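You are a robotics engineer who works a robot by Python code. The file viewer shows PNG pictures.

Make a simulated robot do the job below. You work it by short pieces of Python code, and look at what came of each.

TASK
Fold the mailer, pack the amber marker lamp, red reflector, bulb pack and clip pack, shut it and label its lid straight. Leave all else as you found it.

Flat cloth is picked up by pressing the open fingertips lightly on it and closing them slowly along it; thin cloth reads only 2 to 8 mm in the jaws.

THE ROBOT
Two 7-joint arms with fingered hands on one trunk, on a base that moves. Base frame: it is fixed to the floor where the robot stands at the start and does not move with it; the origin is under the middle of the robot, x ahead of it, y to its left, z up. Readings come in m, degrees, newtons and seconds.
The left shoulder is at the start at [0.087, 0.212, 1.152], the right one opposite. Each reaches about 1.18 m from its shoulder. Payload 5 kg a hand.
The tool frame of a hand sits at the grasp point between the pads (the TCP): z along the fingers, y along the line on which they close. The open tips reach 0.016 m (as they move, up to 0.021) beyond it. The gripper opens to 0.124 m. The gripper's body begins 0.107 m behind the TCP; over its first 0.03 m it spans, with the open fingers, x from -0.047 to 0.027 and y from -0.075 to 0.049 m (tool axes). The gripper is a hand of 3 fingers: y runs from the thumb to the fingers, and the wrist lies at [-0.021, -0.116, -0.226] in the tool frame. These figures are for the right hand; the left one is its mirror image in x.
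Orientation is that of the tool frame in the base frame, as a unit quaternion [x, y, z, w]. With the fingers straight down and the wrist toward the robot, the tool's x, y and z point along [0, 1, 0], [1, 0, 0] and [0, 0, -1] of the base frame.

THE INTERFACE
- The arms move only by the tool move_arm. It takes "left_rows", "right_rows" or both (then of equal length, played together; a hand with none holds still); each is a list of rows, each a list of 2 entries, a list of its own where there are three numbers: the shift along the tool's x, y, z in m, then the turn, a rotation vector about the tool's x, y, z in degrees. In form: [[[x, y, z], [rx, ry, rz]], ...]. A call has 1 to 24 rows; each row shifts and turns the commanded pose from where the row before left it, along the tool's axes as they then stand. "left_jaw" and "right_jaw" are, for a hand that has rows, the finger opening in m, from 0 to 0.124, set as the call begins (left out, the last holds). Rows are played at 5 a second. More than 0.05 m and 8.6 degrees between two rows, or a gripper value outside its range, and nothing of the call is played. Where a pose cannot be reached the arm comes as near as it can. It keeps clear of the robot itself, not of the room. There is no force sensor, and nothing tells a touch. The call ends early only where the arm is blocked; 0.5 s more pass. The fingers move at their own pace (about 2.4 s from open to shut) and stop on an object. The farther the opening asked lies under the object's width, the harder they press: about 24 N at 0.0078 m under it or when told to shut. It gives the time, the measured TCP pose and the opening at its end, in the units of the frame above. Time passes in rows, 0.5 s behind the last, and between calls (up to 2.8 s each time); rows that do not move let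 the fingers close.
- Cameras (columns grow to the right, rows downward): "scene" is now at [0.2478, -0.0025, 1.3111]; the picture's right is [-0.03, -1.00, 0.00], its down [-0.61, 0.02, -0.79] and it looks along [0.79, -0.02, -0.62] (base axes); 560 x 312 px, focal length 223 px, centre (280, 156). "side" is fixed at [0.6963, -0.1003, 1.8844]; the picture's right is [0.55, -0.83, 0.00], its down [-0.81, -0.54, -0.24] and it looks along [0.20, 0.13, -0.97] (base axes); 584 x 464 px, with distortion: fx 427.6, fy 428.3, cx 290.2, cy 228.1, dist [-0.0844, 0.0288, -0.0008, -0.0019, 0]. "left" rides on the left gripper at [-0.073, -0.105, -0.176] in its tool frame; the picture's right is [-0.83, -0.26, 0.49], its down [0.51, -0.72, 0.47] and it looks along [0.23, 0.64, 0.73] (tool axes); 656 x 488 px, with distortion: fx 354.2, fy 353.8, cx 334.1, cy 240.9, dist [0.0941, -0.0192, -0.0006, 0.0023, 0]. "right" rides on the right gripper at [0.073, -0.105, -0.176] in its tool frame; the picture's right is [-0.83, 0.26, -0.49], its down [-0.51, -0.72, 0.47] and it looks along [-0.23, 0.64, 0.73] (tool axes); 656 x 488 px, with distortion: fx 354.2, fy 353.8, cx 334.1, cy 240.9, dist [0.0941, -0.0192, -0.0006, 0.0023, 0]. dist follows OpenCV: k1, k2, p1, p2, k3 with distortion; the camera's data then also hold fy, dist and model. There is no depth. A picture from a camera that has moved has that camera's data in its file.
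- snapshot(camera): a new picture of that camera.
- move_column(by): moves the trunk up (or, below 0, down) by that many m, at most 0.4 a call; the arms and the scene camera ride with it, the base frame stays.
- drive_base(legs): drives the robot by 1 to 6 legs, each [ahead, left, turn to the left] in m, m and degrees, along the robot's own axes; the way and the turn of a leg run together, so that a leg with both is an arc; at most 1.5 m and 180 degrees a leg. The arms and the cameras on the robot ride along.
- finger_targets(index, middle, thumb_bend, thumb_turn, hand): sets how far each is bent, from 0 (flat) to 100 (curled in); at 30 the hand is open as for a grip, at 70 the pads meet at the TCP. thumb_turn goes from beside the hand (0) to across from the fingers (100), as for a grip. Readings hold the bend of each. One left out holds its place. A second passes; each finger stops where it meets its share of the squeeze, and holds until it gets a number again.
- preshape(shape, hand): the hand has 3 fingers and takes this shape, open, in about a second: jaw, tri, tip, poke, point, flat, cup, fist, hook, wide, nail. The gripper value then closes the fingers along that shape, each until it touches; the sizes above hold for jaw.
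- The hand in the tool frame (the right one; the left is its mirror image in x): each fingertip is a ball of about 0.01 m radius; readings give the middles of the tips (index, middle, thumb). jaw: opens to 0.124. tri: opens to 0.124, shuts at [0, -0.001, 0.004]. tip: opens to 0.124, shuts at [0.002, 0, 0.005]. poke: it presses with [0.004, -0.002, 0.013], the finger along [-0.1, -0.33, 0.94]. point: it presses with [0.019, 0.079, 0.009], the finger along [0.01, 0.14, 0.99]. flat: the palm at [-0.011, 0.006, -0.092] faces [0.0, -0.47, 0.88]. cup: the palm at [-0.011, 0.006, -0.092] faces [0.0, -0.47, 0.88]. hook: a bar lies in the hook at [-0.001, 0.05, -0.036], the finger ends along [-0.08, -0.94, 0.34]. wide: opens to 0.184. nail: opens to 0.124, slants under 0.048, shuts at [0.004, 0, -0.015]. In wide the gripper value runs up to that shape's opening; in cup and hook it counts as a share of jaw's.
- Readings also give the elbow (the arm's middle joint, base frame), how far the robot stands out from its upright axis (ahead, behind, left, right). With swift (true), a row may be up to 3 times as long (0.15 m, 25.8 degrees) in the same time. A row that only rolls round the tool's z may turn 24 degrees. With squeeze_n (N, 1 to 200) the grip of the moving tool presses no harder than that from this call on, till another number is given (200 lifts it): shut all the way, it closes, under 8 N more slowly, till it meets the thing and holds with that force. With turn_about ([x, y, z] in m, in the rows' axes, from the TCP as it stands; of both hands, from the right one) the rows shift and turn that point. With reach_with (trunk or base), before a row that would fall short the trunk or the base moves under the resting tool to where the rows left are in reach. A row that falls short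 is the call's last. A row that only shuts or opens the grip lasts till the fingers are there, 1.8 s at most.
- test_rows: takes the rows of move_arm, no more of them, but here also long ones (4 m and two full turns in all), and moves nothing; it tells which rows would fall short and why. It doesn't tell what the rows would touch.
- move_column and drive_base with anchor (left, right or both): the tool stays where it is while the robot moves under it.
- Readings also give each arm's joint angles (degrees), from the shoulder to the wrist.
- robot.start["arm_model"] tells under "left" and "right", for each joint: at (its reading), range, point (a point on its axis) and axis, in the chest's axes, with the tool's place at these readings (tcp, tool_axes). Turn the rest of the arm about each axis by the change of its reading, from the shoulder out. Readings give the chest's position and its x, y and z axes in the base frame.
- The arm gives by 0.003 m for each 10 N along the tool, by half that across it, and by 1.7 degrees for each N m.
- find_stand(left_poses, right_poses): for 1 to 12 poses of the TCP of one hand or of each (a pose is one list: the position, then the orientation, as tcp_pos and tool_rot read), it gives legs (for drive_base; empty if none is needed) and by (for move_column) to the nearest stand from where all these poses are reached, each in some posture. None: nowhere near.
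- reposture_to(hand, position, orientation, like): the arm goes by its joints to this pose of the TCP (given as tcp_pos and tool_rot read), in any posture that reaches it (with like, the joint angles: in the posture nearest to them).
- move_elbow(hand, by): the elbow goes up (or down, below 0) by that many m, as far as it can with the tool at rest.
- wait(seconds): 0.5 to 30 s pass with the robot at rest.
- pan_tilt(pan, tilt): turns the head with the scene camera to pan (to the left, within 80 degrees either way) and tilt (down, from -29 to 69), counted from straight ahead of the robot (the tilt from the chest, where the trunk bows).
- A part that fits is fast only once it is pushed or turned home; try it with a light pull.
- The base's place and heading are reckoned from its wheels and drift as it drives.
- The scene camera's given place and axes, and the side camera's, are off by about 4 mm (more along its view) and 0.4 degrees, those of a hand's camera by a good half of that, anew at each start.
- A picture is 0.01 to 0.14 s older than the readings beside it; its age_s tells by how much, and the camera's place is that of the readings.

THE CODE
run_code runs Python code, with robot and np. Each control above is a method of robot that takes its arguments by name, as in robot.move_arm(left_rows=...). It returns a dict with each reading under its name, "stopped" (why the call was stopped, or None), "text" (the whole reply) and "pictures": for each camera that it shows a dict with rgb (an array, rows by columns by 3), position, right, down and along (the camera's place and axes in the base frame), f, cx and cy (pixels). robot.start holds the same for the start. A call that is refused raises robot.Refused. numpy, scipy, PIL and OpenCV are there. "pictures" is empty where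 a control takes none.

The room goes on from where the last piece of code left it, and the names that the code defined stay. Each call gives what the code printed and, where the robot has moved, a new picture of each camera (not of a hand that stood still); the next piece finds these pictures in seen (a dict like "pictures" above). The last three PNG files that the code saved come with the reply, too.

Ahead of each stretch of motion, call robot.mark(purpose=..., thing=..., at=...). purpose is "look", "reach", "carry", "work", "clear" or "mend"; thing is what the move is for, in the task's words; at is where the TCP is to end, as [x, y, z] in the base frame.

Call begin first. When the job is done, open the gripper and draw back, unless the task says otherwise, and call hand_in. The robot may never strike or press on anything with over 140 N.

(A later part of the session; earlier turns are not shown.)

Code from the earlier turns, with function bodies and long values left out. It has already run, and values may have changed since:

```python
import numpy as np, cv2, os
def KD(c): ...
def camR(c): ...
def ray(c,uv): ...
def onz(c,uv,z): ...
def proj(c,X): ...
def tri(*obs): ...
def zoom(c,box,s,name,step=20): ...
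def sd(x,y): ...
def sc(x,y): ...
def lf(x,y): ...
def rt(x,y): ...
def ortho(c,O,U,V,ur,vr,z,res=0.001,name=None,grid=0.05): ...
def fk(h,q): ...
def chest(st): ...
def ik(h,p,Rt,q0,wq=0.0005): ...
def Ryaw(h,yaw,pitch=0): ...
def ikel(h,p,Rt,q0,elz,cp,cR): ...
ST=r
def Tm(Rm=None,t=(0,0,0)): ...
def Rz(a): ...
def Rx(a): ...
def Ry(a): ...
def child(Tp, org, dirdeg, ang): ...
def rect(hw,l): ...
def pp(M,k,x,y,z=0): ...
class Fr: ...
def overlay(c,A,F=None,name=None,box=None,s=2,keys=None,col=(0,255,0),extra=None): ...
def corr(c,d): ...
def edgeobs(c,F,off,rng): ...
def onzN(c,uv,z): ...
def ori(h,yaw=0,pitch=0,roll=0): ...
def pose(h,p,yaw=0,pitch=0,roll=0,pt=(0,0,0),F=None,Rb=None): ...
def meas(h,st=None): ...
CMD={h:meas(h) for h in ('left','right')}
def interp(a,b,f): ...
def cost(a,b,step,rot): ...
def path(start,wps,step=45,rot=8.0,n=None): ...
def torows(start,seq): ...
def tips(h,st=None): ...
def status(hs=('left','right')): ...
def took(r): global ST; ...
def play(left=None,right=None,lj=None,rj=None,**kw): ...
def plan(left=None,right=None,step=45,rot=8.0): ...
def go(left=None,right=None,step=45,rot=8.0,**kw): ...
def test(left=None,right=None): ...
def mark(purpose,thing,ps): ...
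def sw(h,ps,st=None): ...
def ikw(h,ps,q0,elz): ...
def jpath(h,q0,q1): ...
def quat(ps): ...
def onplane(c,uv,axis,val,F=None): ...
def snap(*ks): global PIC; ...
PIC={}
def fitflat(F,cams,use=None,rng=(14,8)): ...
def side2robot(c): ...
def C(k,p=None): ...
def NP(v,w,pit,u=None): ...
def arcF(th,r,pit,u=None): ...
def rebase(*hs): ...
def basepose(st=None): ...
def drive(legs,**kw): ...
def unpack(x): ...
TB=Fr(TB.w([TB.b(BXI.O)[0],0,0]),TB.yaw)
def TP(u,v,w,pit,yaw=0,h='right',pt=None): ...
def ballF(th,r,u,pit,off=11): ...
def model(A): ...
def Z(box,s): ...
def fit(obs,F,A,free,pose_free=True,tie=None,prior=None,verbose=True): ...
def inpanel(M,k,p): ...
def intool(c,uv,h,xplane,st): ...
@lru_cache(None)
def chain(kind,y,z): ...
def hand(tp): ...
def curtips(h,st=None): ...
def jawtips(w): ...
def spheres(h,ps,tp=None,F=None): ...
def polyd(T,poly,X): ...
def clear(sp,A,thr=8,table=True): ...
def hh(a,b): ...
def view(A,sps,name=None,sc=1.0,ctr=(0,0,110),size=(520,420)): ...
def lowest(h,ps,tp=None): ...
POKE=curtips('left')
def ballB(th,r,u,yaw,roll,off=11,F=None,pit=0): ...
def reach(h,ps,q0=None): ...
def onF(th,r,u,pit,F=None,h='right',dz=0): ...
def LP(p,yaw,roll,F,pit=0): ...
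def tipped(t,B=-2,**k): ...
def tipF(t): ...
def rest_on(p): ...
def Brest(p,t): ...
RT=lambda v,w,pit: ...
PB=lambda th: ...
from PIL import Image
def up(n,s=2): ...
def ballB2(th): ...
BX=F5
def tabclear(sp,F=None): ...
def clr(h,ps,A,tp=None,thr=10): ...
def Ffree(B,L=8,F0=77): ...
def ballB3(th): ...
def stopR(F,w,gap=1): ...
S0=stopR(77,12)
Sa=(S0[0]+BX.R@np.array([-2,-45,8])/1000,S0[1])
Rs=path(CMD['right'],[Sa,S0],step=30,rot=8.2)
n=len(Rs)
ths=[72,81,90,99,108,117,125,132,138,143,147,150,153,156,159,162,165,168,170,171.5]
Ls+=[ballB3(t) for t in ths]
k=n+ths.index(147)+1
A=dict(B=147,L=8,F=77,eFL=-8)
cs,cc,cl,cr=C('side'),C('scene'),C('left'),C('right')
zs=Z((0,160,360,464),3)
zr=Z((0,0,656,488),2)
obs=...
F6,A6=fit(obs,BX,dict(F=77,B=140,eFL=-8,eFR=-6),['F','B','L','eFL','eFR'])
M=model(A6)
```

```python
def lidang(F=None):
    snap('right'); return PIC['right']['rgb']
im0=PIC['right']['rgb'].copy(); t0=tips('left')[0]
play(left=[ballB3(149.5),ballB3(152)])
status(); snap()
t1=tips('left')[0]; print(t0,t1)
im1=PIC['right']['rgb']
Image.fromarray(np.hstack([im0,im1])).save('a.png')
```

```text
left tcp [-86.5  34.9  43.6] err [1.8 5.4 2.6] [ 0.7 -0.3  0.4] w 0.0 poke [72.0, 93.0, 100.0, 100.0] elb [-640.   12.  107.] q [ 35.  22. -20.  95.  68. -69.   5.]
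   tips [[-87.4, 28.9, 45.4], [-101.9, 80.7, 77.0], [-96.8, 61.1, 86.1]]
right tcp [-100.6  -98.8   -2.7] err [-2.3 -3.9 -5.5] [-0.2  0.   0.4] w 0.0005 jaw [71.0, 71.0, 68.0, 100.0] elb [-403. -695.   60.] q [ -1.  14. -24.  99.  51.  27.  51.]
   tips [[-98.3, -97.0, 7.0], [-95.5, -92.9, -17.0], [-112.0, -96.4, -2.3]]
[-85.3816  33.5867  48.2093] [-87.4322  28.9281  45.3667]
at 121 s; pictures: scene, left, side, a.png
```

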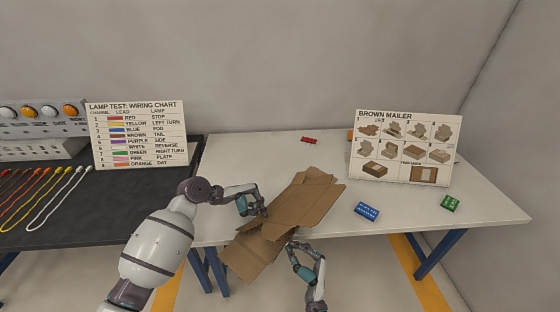

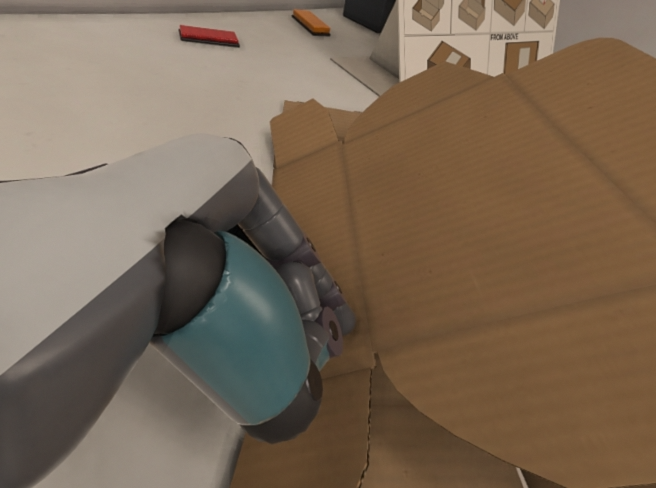

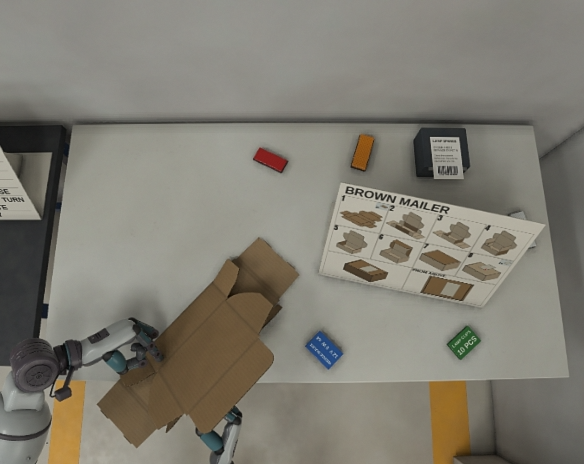

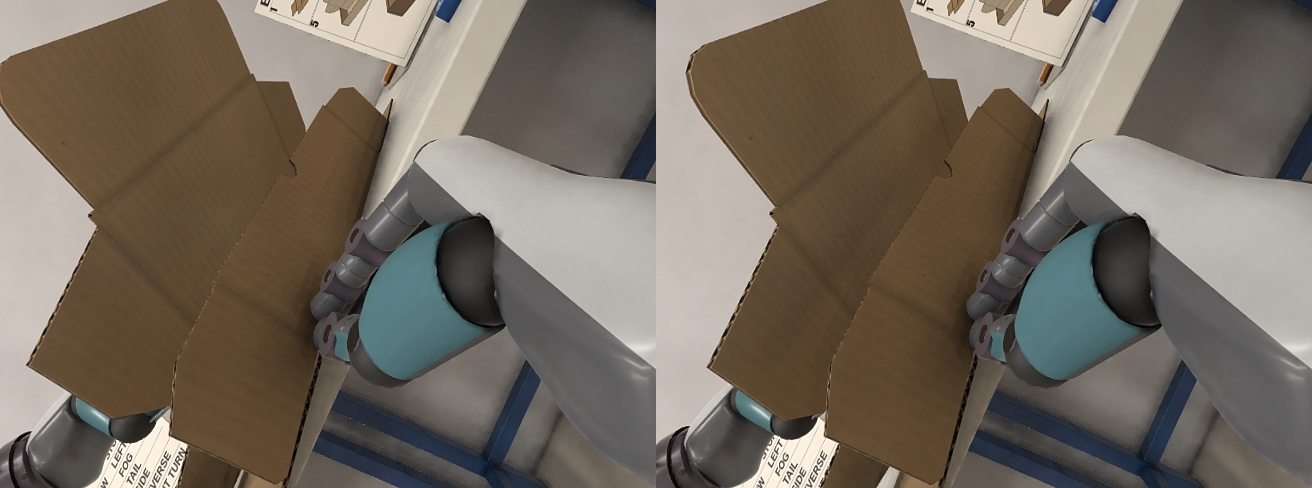

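```python
ths=[155,158,161,164,167]
Ls=[ballB3(t) for t in ths]; Rs=[]
for t in ths:
    F=min(74,Ffree(t-6,L=0,F0=74)); Rs.append(stopR(F,np.interp(F,[10,25,45,77],[-6,2,10,12]),gap=0)); print(t,F,BX.b(Rs[-1][0]).round(0))
play(left=Ls,right=Rs)
status(); snap()
A=dict(B=161,L=0,F=50,eFL=-4)
overlay(C('right'),A,F6,name='b.png',s=2)
```

```text
155 74 [-98. -95.   3.]
158 74 [-98. -95.   3.]
161 74 [-98. -95.   3.]
164 69.0 [-98. -96.   2.]
167 58.0 [ -98. -100.    2.]
left tcp [-86.   26.9  36.3] err [ 2.3  6.2 10. ] [ 0.1 -0.2 -0.2] w 0.0 poke [76.0, 93.0, 100.0, 100.0] elb [-637.   12.  108.] q [ 35.  22. -22.  96.  64. -69.   6.]
   tips [[-99.0, 20.9, 43.8], [-100.3, 70.4, 72.9], [-96.4, 49.3, 80.5]]
right tcp [-101.3 -103.6   -2.6] err [-3.1 -3.7 -4.2] [-0.2 -0.1  0.5] w 0.0 jaw [71.0, 71.0, 68.0, 100.0] elb [-404. -702.   62.] q [ -1.  14. -24. 100.  51.  27.  52.]
   tips [[-96.7, -100.6, 6.3], [-97.1, -98.0, -16.7], [-111.7, -101.1, -2.8]]
at 123 s; pictures: scene, right, left, side, b.png
```

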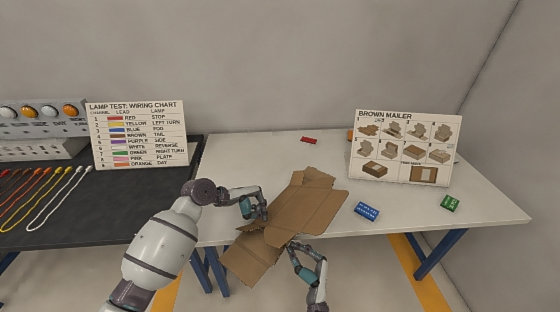

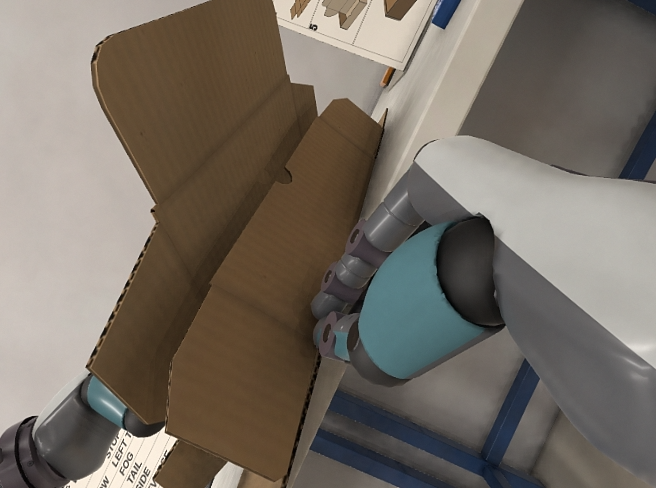

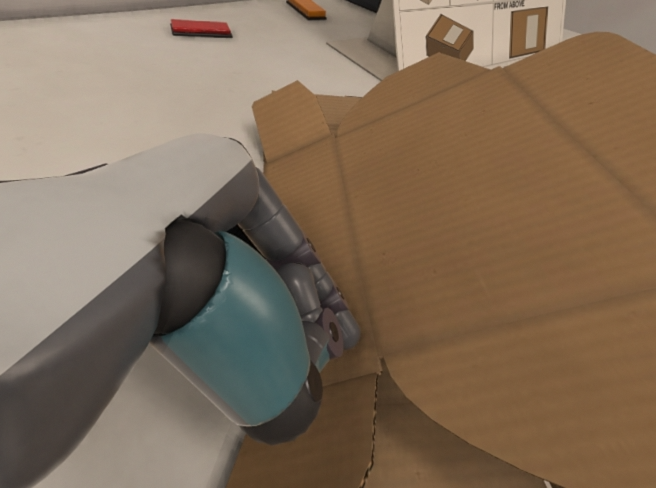

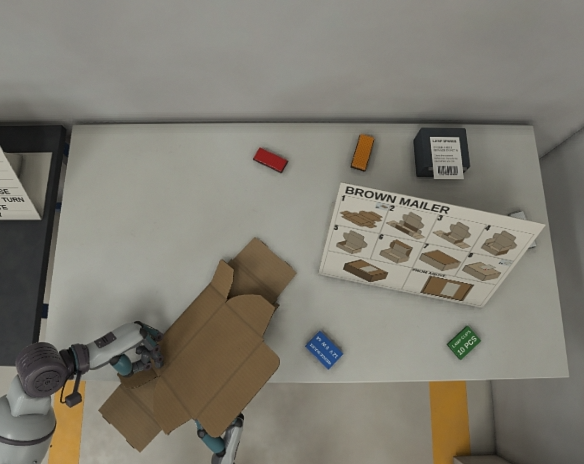

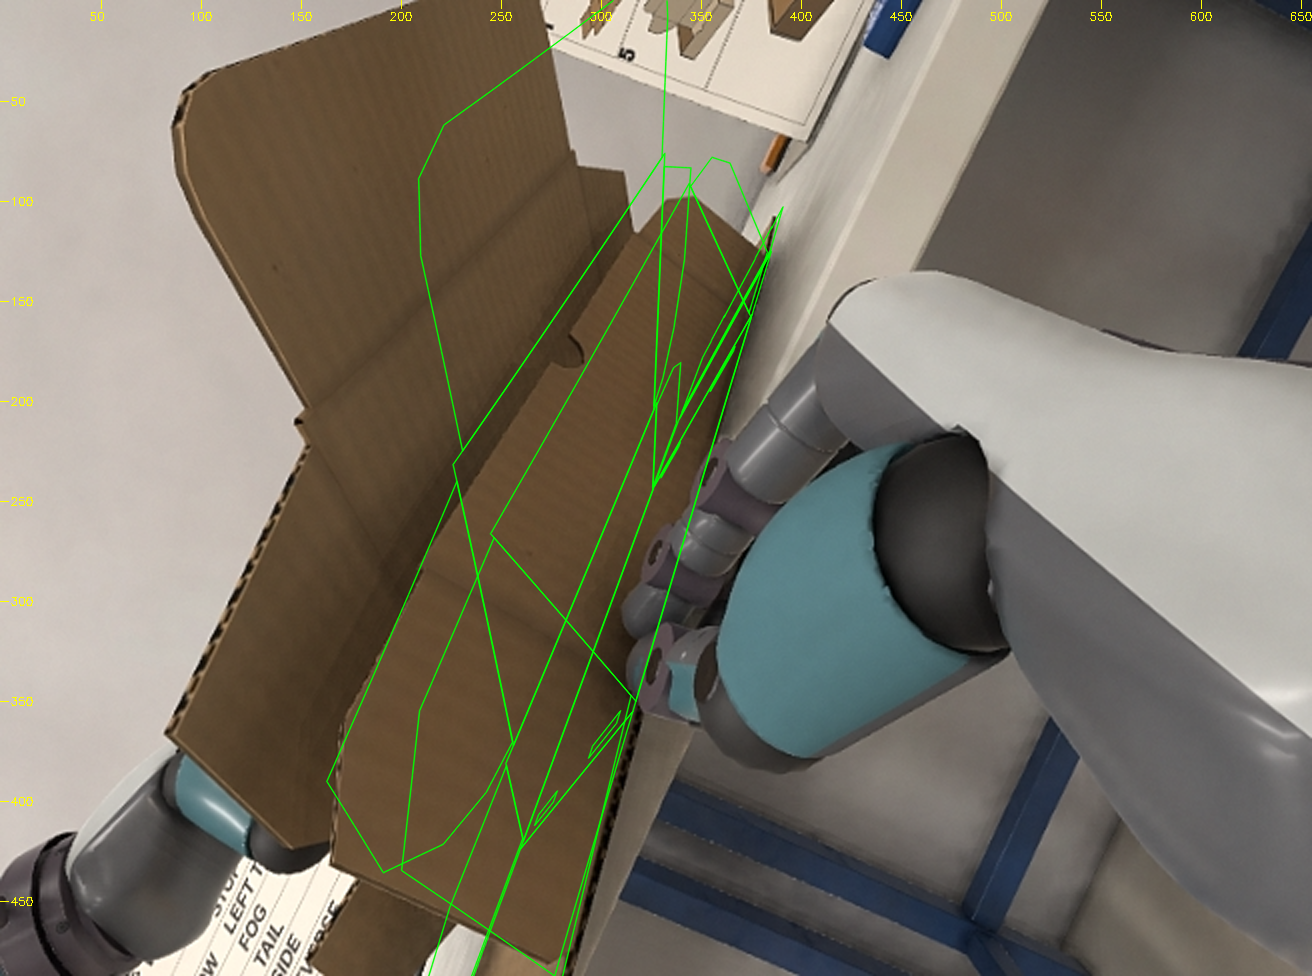

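```python
cs,cc,cl,cr=C('side'),C('scene'),C('left'),C('right')
zr=Z((0,0,656,488),2)
obs=[(cs,(139,451),'iL',(-70.5,73.7)),(cs,(99,408),'iL',(70.5,73.7)),(cs,(297,273),'iR',(70.5,73.7)),(cs,(257,236),'iR',(-70.5,73.7)),
(cr,zr(331,862),'eFL',(-59,72)),(cr,zr(697,197),'eFR',(59,72)),(cr,zr(423,569),'F',(117.5,76)),
(cr,zr(167,733),'dL',(119,66.7)),(cr,zr(624,172),'dR',(-119,66.7)),(cr,zr(296,422),'L',(-110.3,148.8)),(cr,zr(574,151),'L',(110.3,148.8)),(cl,(440,53),'dR',(-119,66.7)),(cl,(381,360),'L',(-110.3,0)),(cl,(339,136),'L',(110.3,0))]
F7,A7=fit(obs,BX,dict(F=77,B=148,eFL=-8,eFR=-6),['F','B','L','eFL','eFR'])
BX=F7
mark('clear','back wall of the mailer',ballB3(64))
def rd(tag):
    o=[]
    for h in ('left','right'):
        p,Rm=meas(h); o.append(((p-CMD[h][0])@BX.R*1000).round(1))
    print(tag,o,ST['left_fingertips'][0],tips('left')[0].round(1),ST['time_s'])
for grp in ([158,149,141],[133,125,117],[109,101,93]):
    play(left=[ballB3(t) for t in grp]); rd(grp[-1])
snap()
A=dict(B=93,L=0,F=75,eFL=-4)
overlay(C('right'),A,name='b.png',s=2);overlay(C('left'),A,name='a.png',s=2)
```

```text
dpose [ 0.2 -5.7  2.3] {'F': 76.8, 'B': 153.8, 'L': -6.0, 'eFL': -6.0, 'eFR': -1.8} res [1.  0.5 1.2 1.1 1.  1.1 2.2 0.5 0.6 0.9 0.1 1.2 1.3 3.5]
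141 [array([-0. , -0.8, -1.6]), array([-1. , -1.5, -3. ])] [-0.0052, -0.0072, 0.0] [-94.6  32.6  52.1] 123.9
117 [array([ 1.1, -2. , -2.6]), array([-1.2, -2.3, -4.9])] [-0.0054, -0.0094, -0.0002] [-95.9  55.5  64.6] 125.6
93 [array([ 1.5, -0.9, -2.2]), array([-1.3, -2.1, -4.9])] [-0.0049, 0.001, 0.0043] [-84.6  83.6  64.7] 126.7
at 127 s; pictures: scene, left, side, b.png, a.png
```

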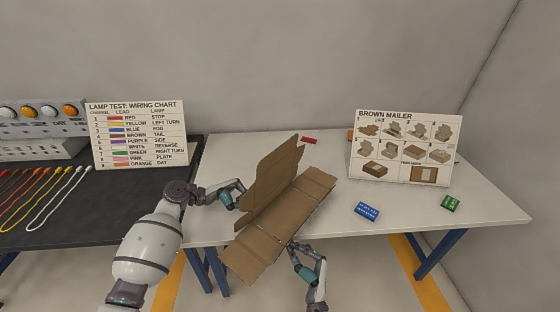

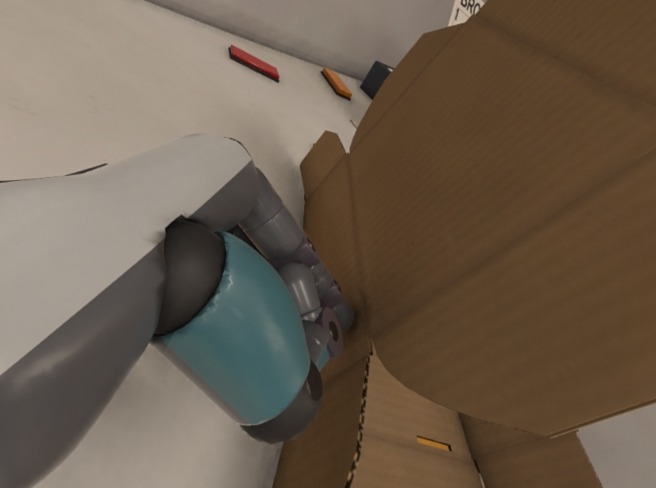

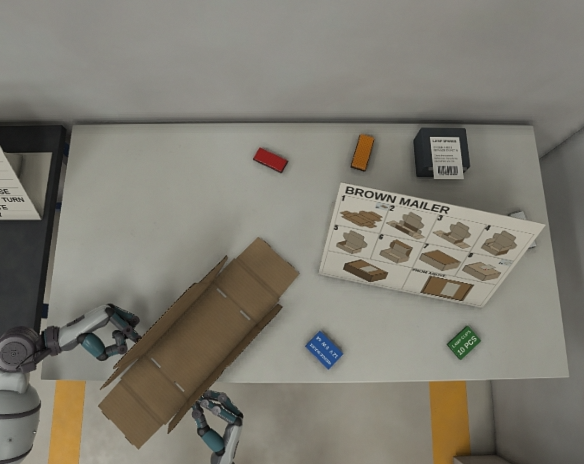

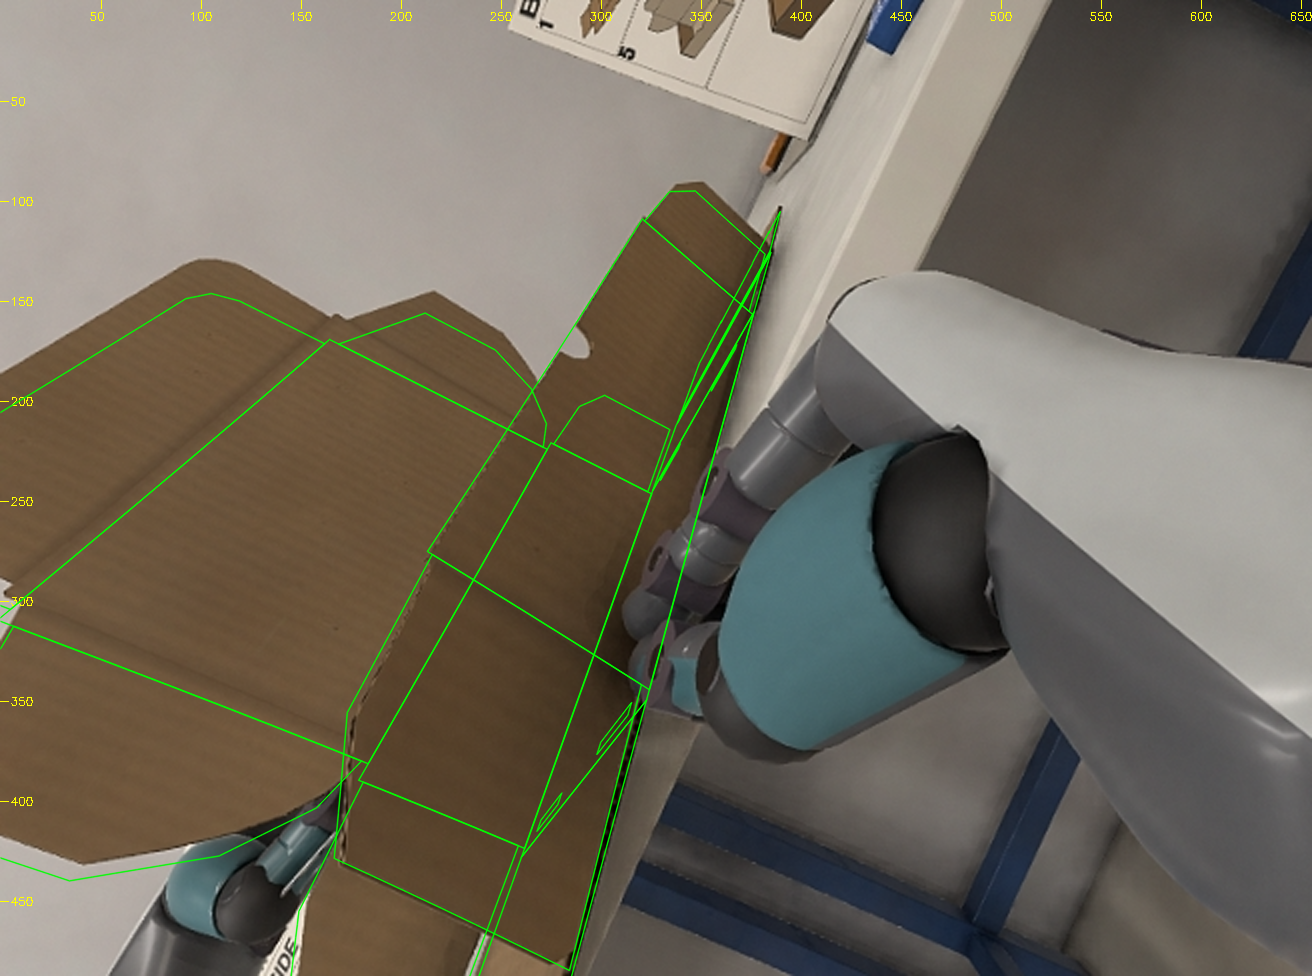

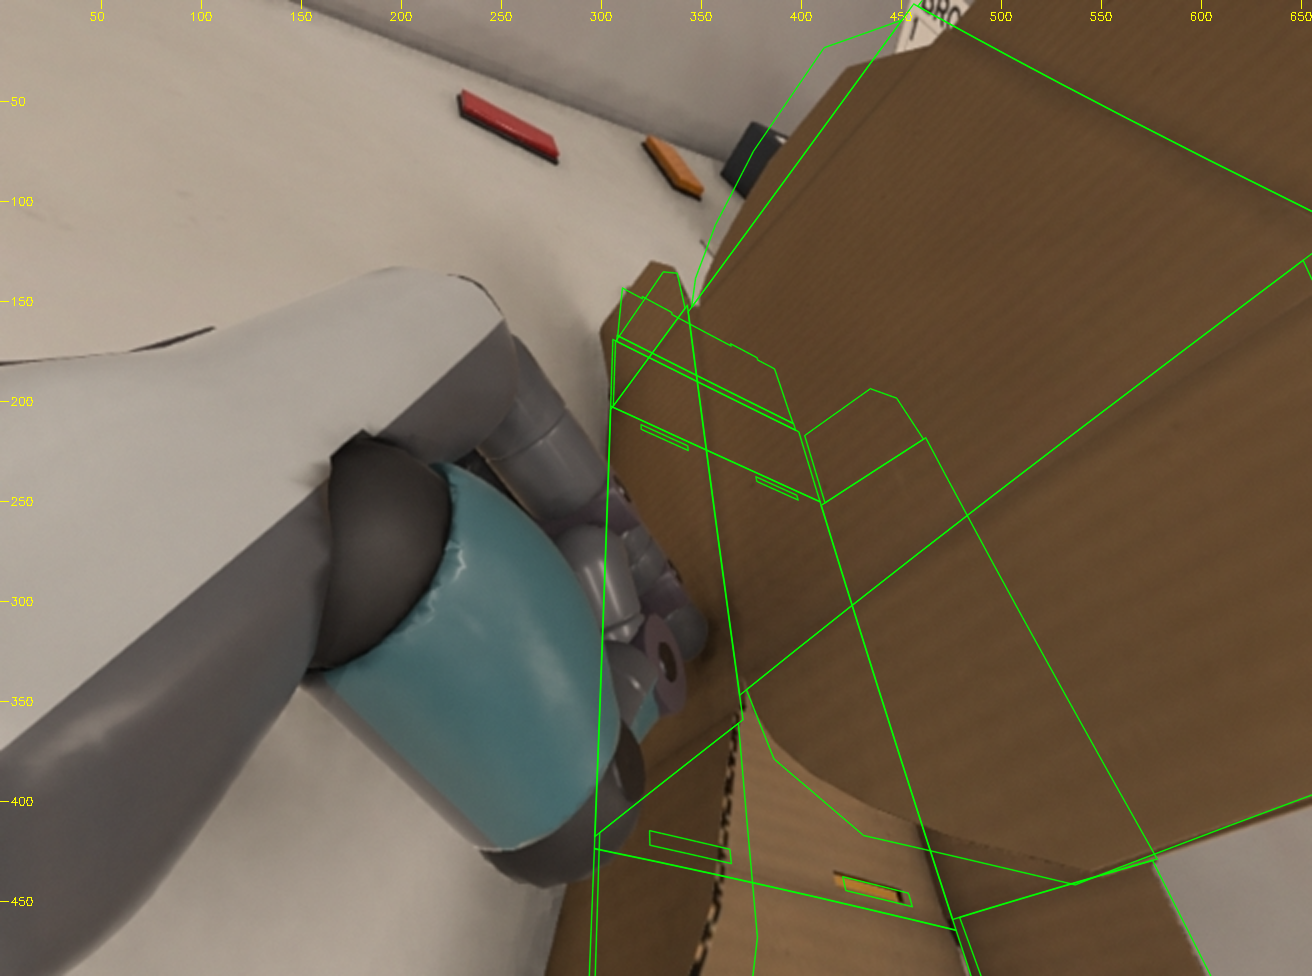

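```python
cs,cc,cl,cr=C('side'),C('scene'),C('left'),C('right')
zoom(cs,(80,220,320,464),4,'a.png')
for w in (0.07,0.08,0.09,0.10):
    ps=pose('right',(0,0,15),0,1); X,r,nm=spheres('right',ps,jawtips(w)); m=X[:,2]<80
    i=np.argmax((X[:,1]+r)[m]); j=np.argmin((X[:,1]-r)[m])
    print(w,'back',(X[:,1]+r)[m][i].round(),X[m][i,2].round(),'front',(X[:,1]-r)[m][j].round(),X[m][j,2].round(),'all',(X[:,1]+r).max().round())
print(chain('t',-11,3).round(),chain('f',10,5).round(),chain('t',-35,3).round(),chain('f',104,-19).round(),chain('t',-104,-19).round())
```

```text
0.07 back 70.0 61.0 front -73.0 74.0 all 70.0
0.08 back 72.0 62.0 front -74.0 35.0 all 72.0
0.09 back 74.0 63.0 front -78.0 35.0 all 74.0
0.1 back 75.0 31.0 front -80.0 36.0 all 75.0
[[ -30. -105.]
 [ -40.  -54.]
 [ -30.  -15.]
 [ -11.    3.]] [[ 37. -93.]
 [ 37. -40.]
 [ 24. -11.]
 [ 10.   5.]] [[ -30. -105.]
 [ -52.  -58.]
 [ -50.  -18.]
 [ -35.    3.]] [[ 37. -93.]
 [ 83. -67.]
 [100. -40.]
 [104. -19.]] [[ -30. -105.]
 [ -73.  -76.]
 [ -97.  -44.]
 [-104.  -19.]]
at 127 s; pictures: a.png
```

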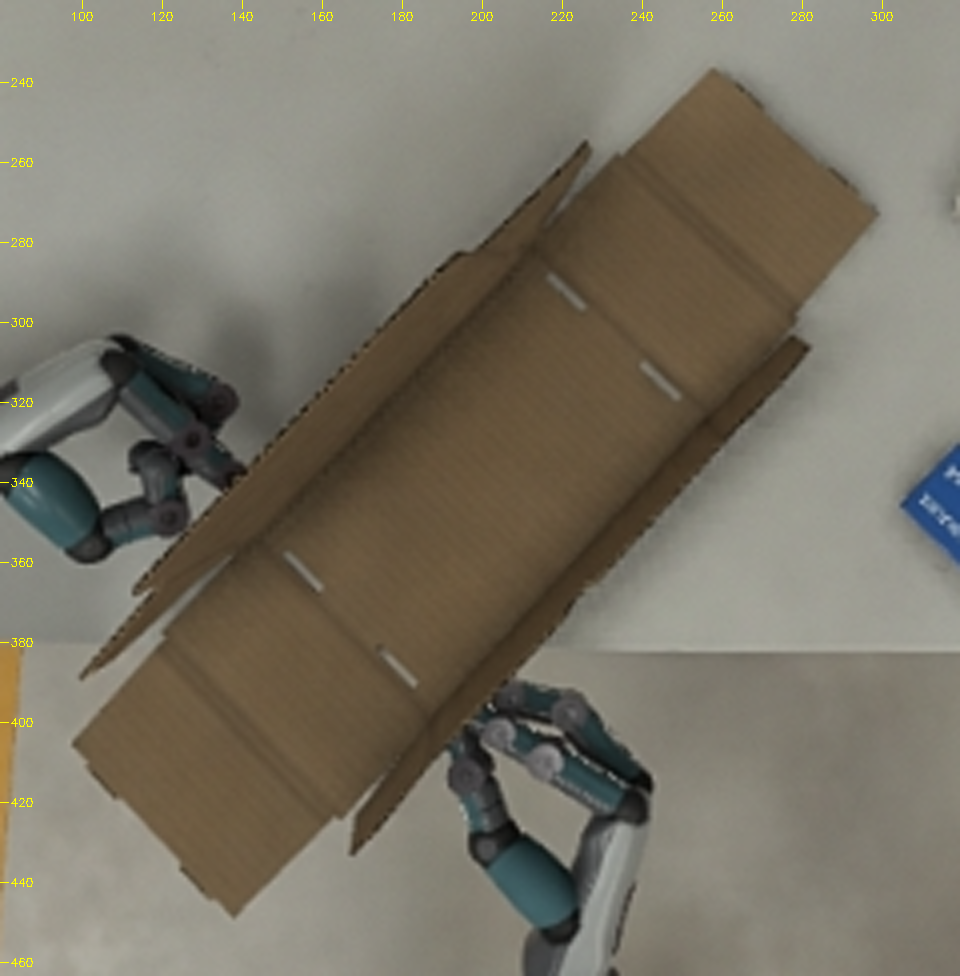

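```python
zs=Z((80,220,320,464),4); zr=Z((0,0,656,488),2)
obs=[(cs,zs(236,917),'iL',(-70.5,73.7)),(cs,zs(71,744),'iL',(70.5,73.7)),(cs,zs(879,213),'iR',(70.5,73.7)),(cs,zs(714,68),'iR',(-70.5,73.7)),
(cs,zs(304,571),'base',(-114,41)),(cs,zs(397,667),'base',(-114,-41)),(cs,zs(566,291),'base',(114,41)),(cs,zs(660,381),'base',(114,-41)),
(cs,zs(353,854),'eFL',(-59,72)),(cs,zs(810,348),'eFR',(59,72)),(cs,zs(82,678),'dL',(119,66.7)),(cs,zs(587,142),'dR',(-119,66.7)),
(cr,zr(337,860),'eFL',(-59,72)),(cr,zr(702,182),'eFR',(59,72)),(cr,zr(435,556),'F',(117.5,76)),(cr,zr(433,291),'dR',(-119,66.7)),(cr,zr(5,593),'L',(-110.3,148.8)),(cr,zr(336,315),'L',(110.3,148.8)),(cl,(376,348),'L',(-110.3,0)),(cl,(349,152),'L',(110.3,0)),(cl,(433,443),'base',(-114,-41)),(cl,(326,131),'eBR',(-59,72))]
F8,A8=fit(obs,BX,dict(F=75,B=95,eFL=-4,eFR=-4),['F','B','L','eFL','eFR','eBR','dL','dR'])
BX=F8; print(TB.b(BX.O).round(),BX.yaw-TB.yaw); status()
UH=15
HR=lambda w:pose('right',(UH,0,w),0,1,0)
wps=[pose('right',(-88,-150,40),-75,8,80),pose('right',(-45,-135,125),-45,15,45),pose('right',(5,-40,140),-8,10,8),pose('right',(UH,-3,95),0,4,0),HR(30)]
Rs=path(CMD['right'],wps,step=40,rot=8.2); print(len(Rs))
A=dict(A8); A['B']=88
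for i,p in enumerate(Rs): print(i,BX.b(p[0]).round(),clr('right',p,A,jawtips(min(0.078,0.0104*(i+1))),8))
test(None,Rs[:24])
```

```text
dpose [ 2.3  2.8 -0.8] {'F': 72.5, 'B': 100.5, 'L': -3.7, 'eFL': -3.3, 'eFR': -2.8, 'eBR': -12.0, 'dL': -0.2, 'dR': 0.1} res [0.2 0.6 0.7 0.3 0.3 0.4 0.2 0.3 0.4 0.4 0.2 3.5 0.3 0.1 1.3 0.1 1.3 0.2 1.2 3.3 1.  0.4]
[ 39. 103.   0.] 47.75588706469523
left tcp [-90.6  85.2  62.3] err [ 1.5 -0.8 -2.2] [ 0.2  0.  -0.3] w 0.0 poke [71.0, 93.0, 100.0, 100.0] elb [-633.   20.  102.] q [ 34.  20. -11.  85.  85. -70.   2.]
   tips [[-88.0, 79.6, 64.7], [-110.9, 138.3, 76.8], [-105.3, 123.1, 92.3]]
right tcp [-104.4  -96.6   -3.3] err [-1.2 -2.1 -4.9] [-0.3  0.1  0.1] w 0.0 jaw [70.0, 71.0, 69.0, 100.0] elb [-424. -687.   62.] q [ -1.  14. -24. 100.  51.  27.  51.]
   tips [[-100.0, -93.6, 5.5], [-101.0, -90.4, -17.6], [-115.1, -93.0, -2.8]]
18
0 [ -99. -109.   12.] ([], (19, 'mid3'))
1 [ -95. -124.   22.] ([], (22, 'mid2'))
2 [ -91. -139.   33.] ([], (29, 'mid2'))
3 [ -86. -149.   45.] ([], (37, 'mid3'))
4 [ -77. -146.   61.] ([], (47, 'mid3'))
5 [ -69. -143.   77.] ([], (63, 'mid3'))
6 [ -61. -141.   93.] ([], (82, 'mid3'))
7 [ -53. -138.  110.] ([], (100, 'mid3'))
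8 [ -45. -134.  125.] ([], (116, 'mid3'))
9 [ -36. -118.  128.] ([], (114, 'th3'))
10 [ -27. -102.  130.] ([], (110, 'th3'))
11 [-19. -85. 133.] ([], (110, 'th3'))
12 [-10. -69. 135.] ([], (113, 'th3'))
13 [ -2. -53. 138.] ([], (117, 'th3'))
14 [  6. -35. 133.] ([], (115, 'th3'))
15 [ 13. -11. 104.] ([], (89, 'th3'))
16 [15. -2. 69.] ([], (55, 'th3'))
17 [15. -0. 30.] ([(7, 'B', 'idx1'), (7, 'B', 'idx2'), (7, 'B', 'mid1'), (7, 'B', 'mid2'), (7, 'L', 'idx1'), (7, 'L', 'idx2'), (7, 'L', 'mid1'), (7, 'L', 'mid2')], (18, 'th3'))
every row is in reach
right fingertips at the last pose, as now bent (base frame): [[0.572, 0.078, 0.843], [0.595, 0.074, 0.844], [0.578, 0.062, 0.845]]
at 127 s; pictures: scene, side
```

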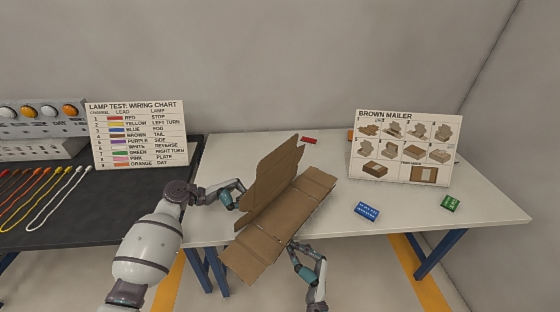

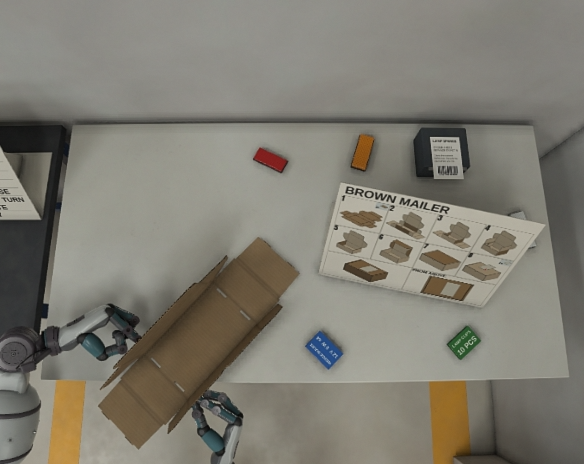

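```python
def corrected(h,ps):
    """commanded pose that should land the measured TCP on ps, given the present free-air offset"""
    return (ps[0]+(CMD[h][0]-meas(h)[0]),ps[1])
mark('reach','base of the mailer (hold it down)',HR(15))
r0=CMD['right']
Rs=[r0]+path(r0,wps[:-1]+[HR(28)],step=40,rot=8.2)
Ls=[ballB3(88),ballB3(82)]
play(left=Ls,right=Rs,rj=0.078)
status(('right',))
OFFR=CMD['right'][0]-meas('right')[0]
p=HR(6); p=(p[0]+OFFR,p[1])
play(right=path(CMD['right'],[p],n=3))
status(); snap()
A=dict(A8); A['B']=85
overlay(C('right'),A,name='b.png',s=2);overlay(C('side'),A,name='a.png',box=(0,160,360,464),s=3)
```

```text
right tcp [14.4  1.3 24.2] err [-0.6  1.3 -3.8] [-0.3  0.2  0.2] w 0.0768 jaw [45.0, 45.0, 45.0, 99.0] elb [ -20. -555.  235.] q [ 59.  36. -57.  96.  57. -57.  -5.]
   tips [[6.3, 49.4, 19.1], [29.2, 50.3, 19.8], [14.8, -49.3, 20.2]]
left tcp [-88.9 102.   58.4] err [-0.3 -0.5 -2.8] [ 0.7  0.1 -0.2] w 0.0 poke [70.0, 93.0, 100.0, 100.0] elb [-623.   24.  107.] q [ 36.  19. -10.  80.  88. -71.   0.]
   tips [[-86.3, 96.5, 61.0], [-109.4, 155.5, 71.2], [-104.0, 140.7, 87.2]]
right tcp [13.8  0.6 15.7] err [-1.7  2.   5.9] [-0.4  0.2  0.2] w 0.0769 jaw [45.0, 45.0, 46.0, 99.0] elb [ -23. -552.  235.] q [ 58.  35. -57.  94.  57. -56.  -5.]
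   tips [[5.7, 48.7, 10.5], [28.6, 49.6, 11.2], [14.2, -50.0, 11.8]]
at 132 s; pictures: scene, right, left, side, b.png, a.png
```

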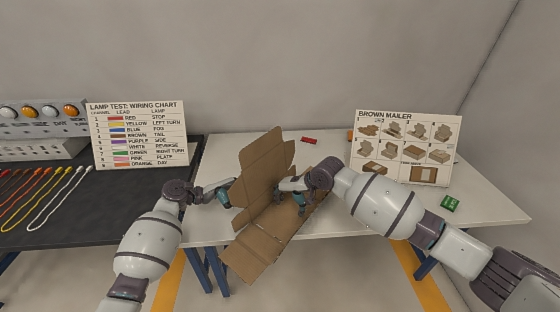

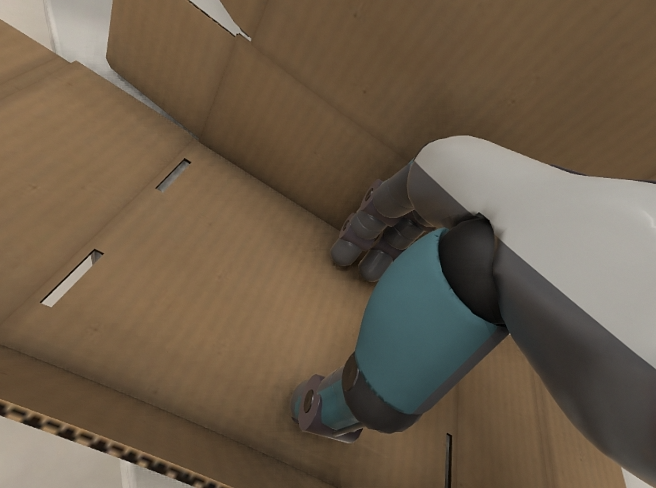

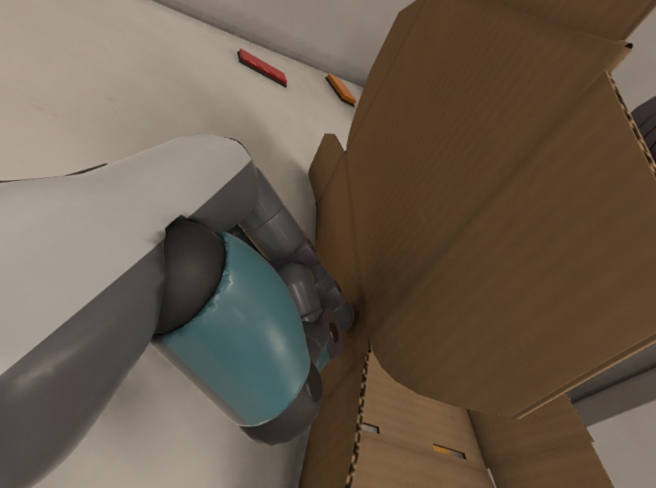

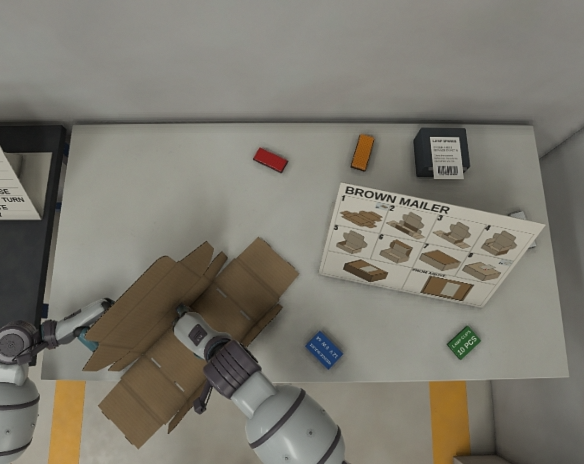

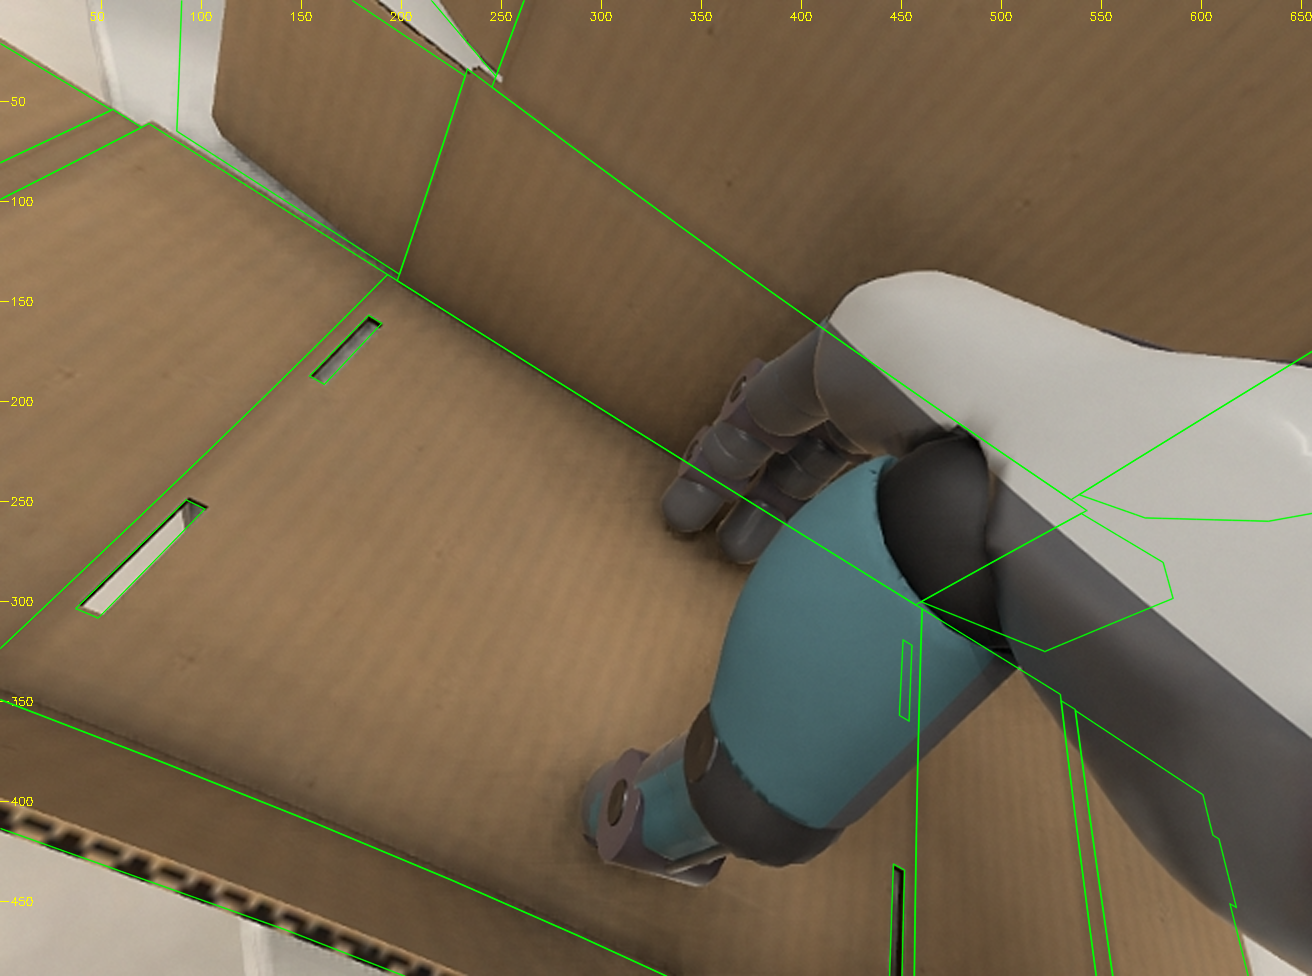

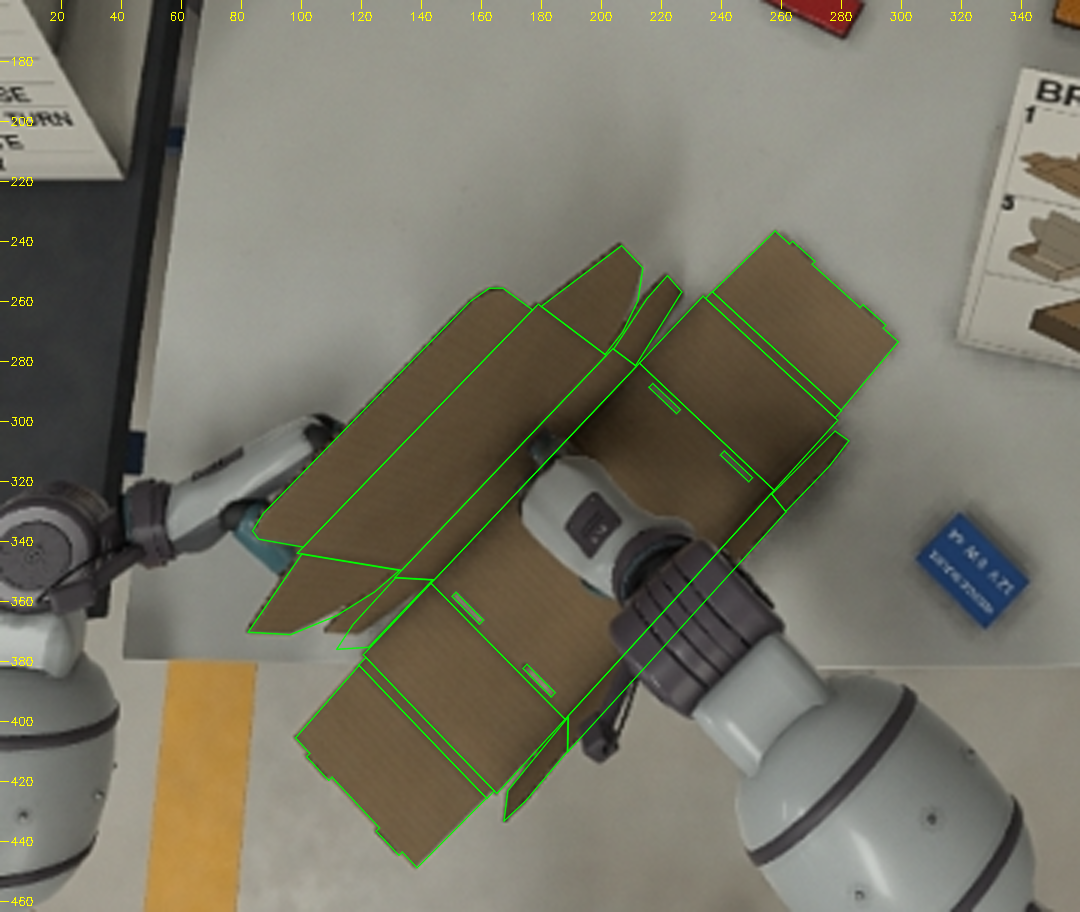

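```python
A9=dict(A8); A9.update(B=80,eBL=-12,L=-3)
E0=pose('left',(-188,116,36),10,0,66)
Ls=path(CMD['left'],[pose('left',(-140,112,50),45,0,66),E0],step=30,rot=8.2)
for p in Ls: print(BX.b(p[0]).round(),clr('left',p,A9,POKE,5))
mark('reach','left ears of the mailer',pose('left',(-158,2,20),0,0,66))
play(left=Ls)
took(robot.preshape(shape='wide',hand='left'))
status(); print(ST['left_fingertips']); snap()
A=dict(A9); A['B']=60
overlay(C('right'),A,name='b.png',s=2);overlay(C('side'),A,name='a.png',box=(0,160,360,464),s=3);overlay(C('left'),A,name='c.png',s=2)
```

```text
[-103.  105.   58.] ([(2, 'B', 'idx3')], (52, 'idx3'))
[-117.  108.   55.] ([], (49, 'idx3'))
[-131.  110.   52.] ([(3, 'eBL', 'th2')], (46, 'mid1'))
[-144.  112.   49.] ([(0, 'eBL', 'th2'), (2, 'eBL', 'th3')], (42, 'mid1'))
[-155.  113.   46.] ([(-2, 'eBL', 'th2'), (0, 'eBL', 'th3')], (39, 'mid1'))
[-166.  114.   42.] ([(-1, 'eBL', 'th2'), (1, 'eBL', 'th3')], (36, 'mid1'))
[-177.  115.   39.] ([], (33, 'mid1'))
[-188.  116.   36.] ([], (30, 'mid1'))
left tcp [-187.7  116.7   32.9] err [ 0.3  0.7 -3.1] [ 0.4 -0.  -0.2] w 0.1749 wide [16.0, 19.0, 1.0, 100.0] elb [-744. -253.   45.] q [  2.   1.   4. 116.  24. -33.  52.]
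   tips [[-181.8, 216.8, 48.2], [-191.2, 216.1, 25.8], [-219.5, 19.9, 39.0]]
right tcp [14.   0.5 16. ] err [-1.5  1.8  6.2] [-0.6 -0.1  0.2] w 0.0777 jaw [45.0, 45.0, 45.0, 100.0] elb [ -22. -558.  232.] q [ 58.  35. -57.  95.  57. -56.  -5.]
   tips [[6.0, 48.5, 10.6], [30.1, 49.7, 11.3], [14.3, -49.8, 11.8]]
[[-0.0084, 0.0996, -0.0168], [0.0158, 0.0971, -0.0161], [-0.0005, -0.1009, -0.0157]]
at 136 s; pictures: scene, left, side, b.png, a.png, c.png
```

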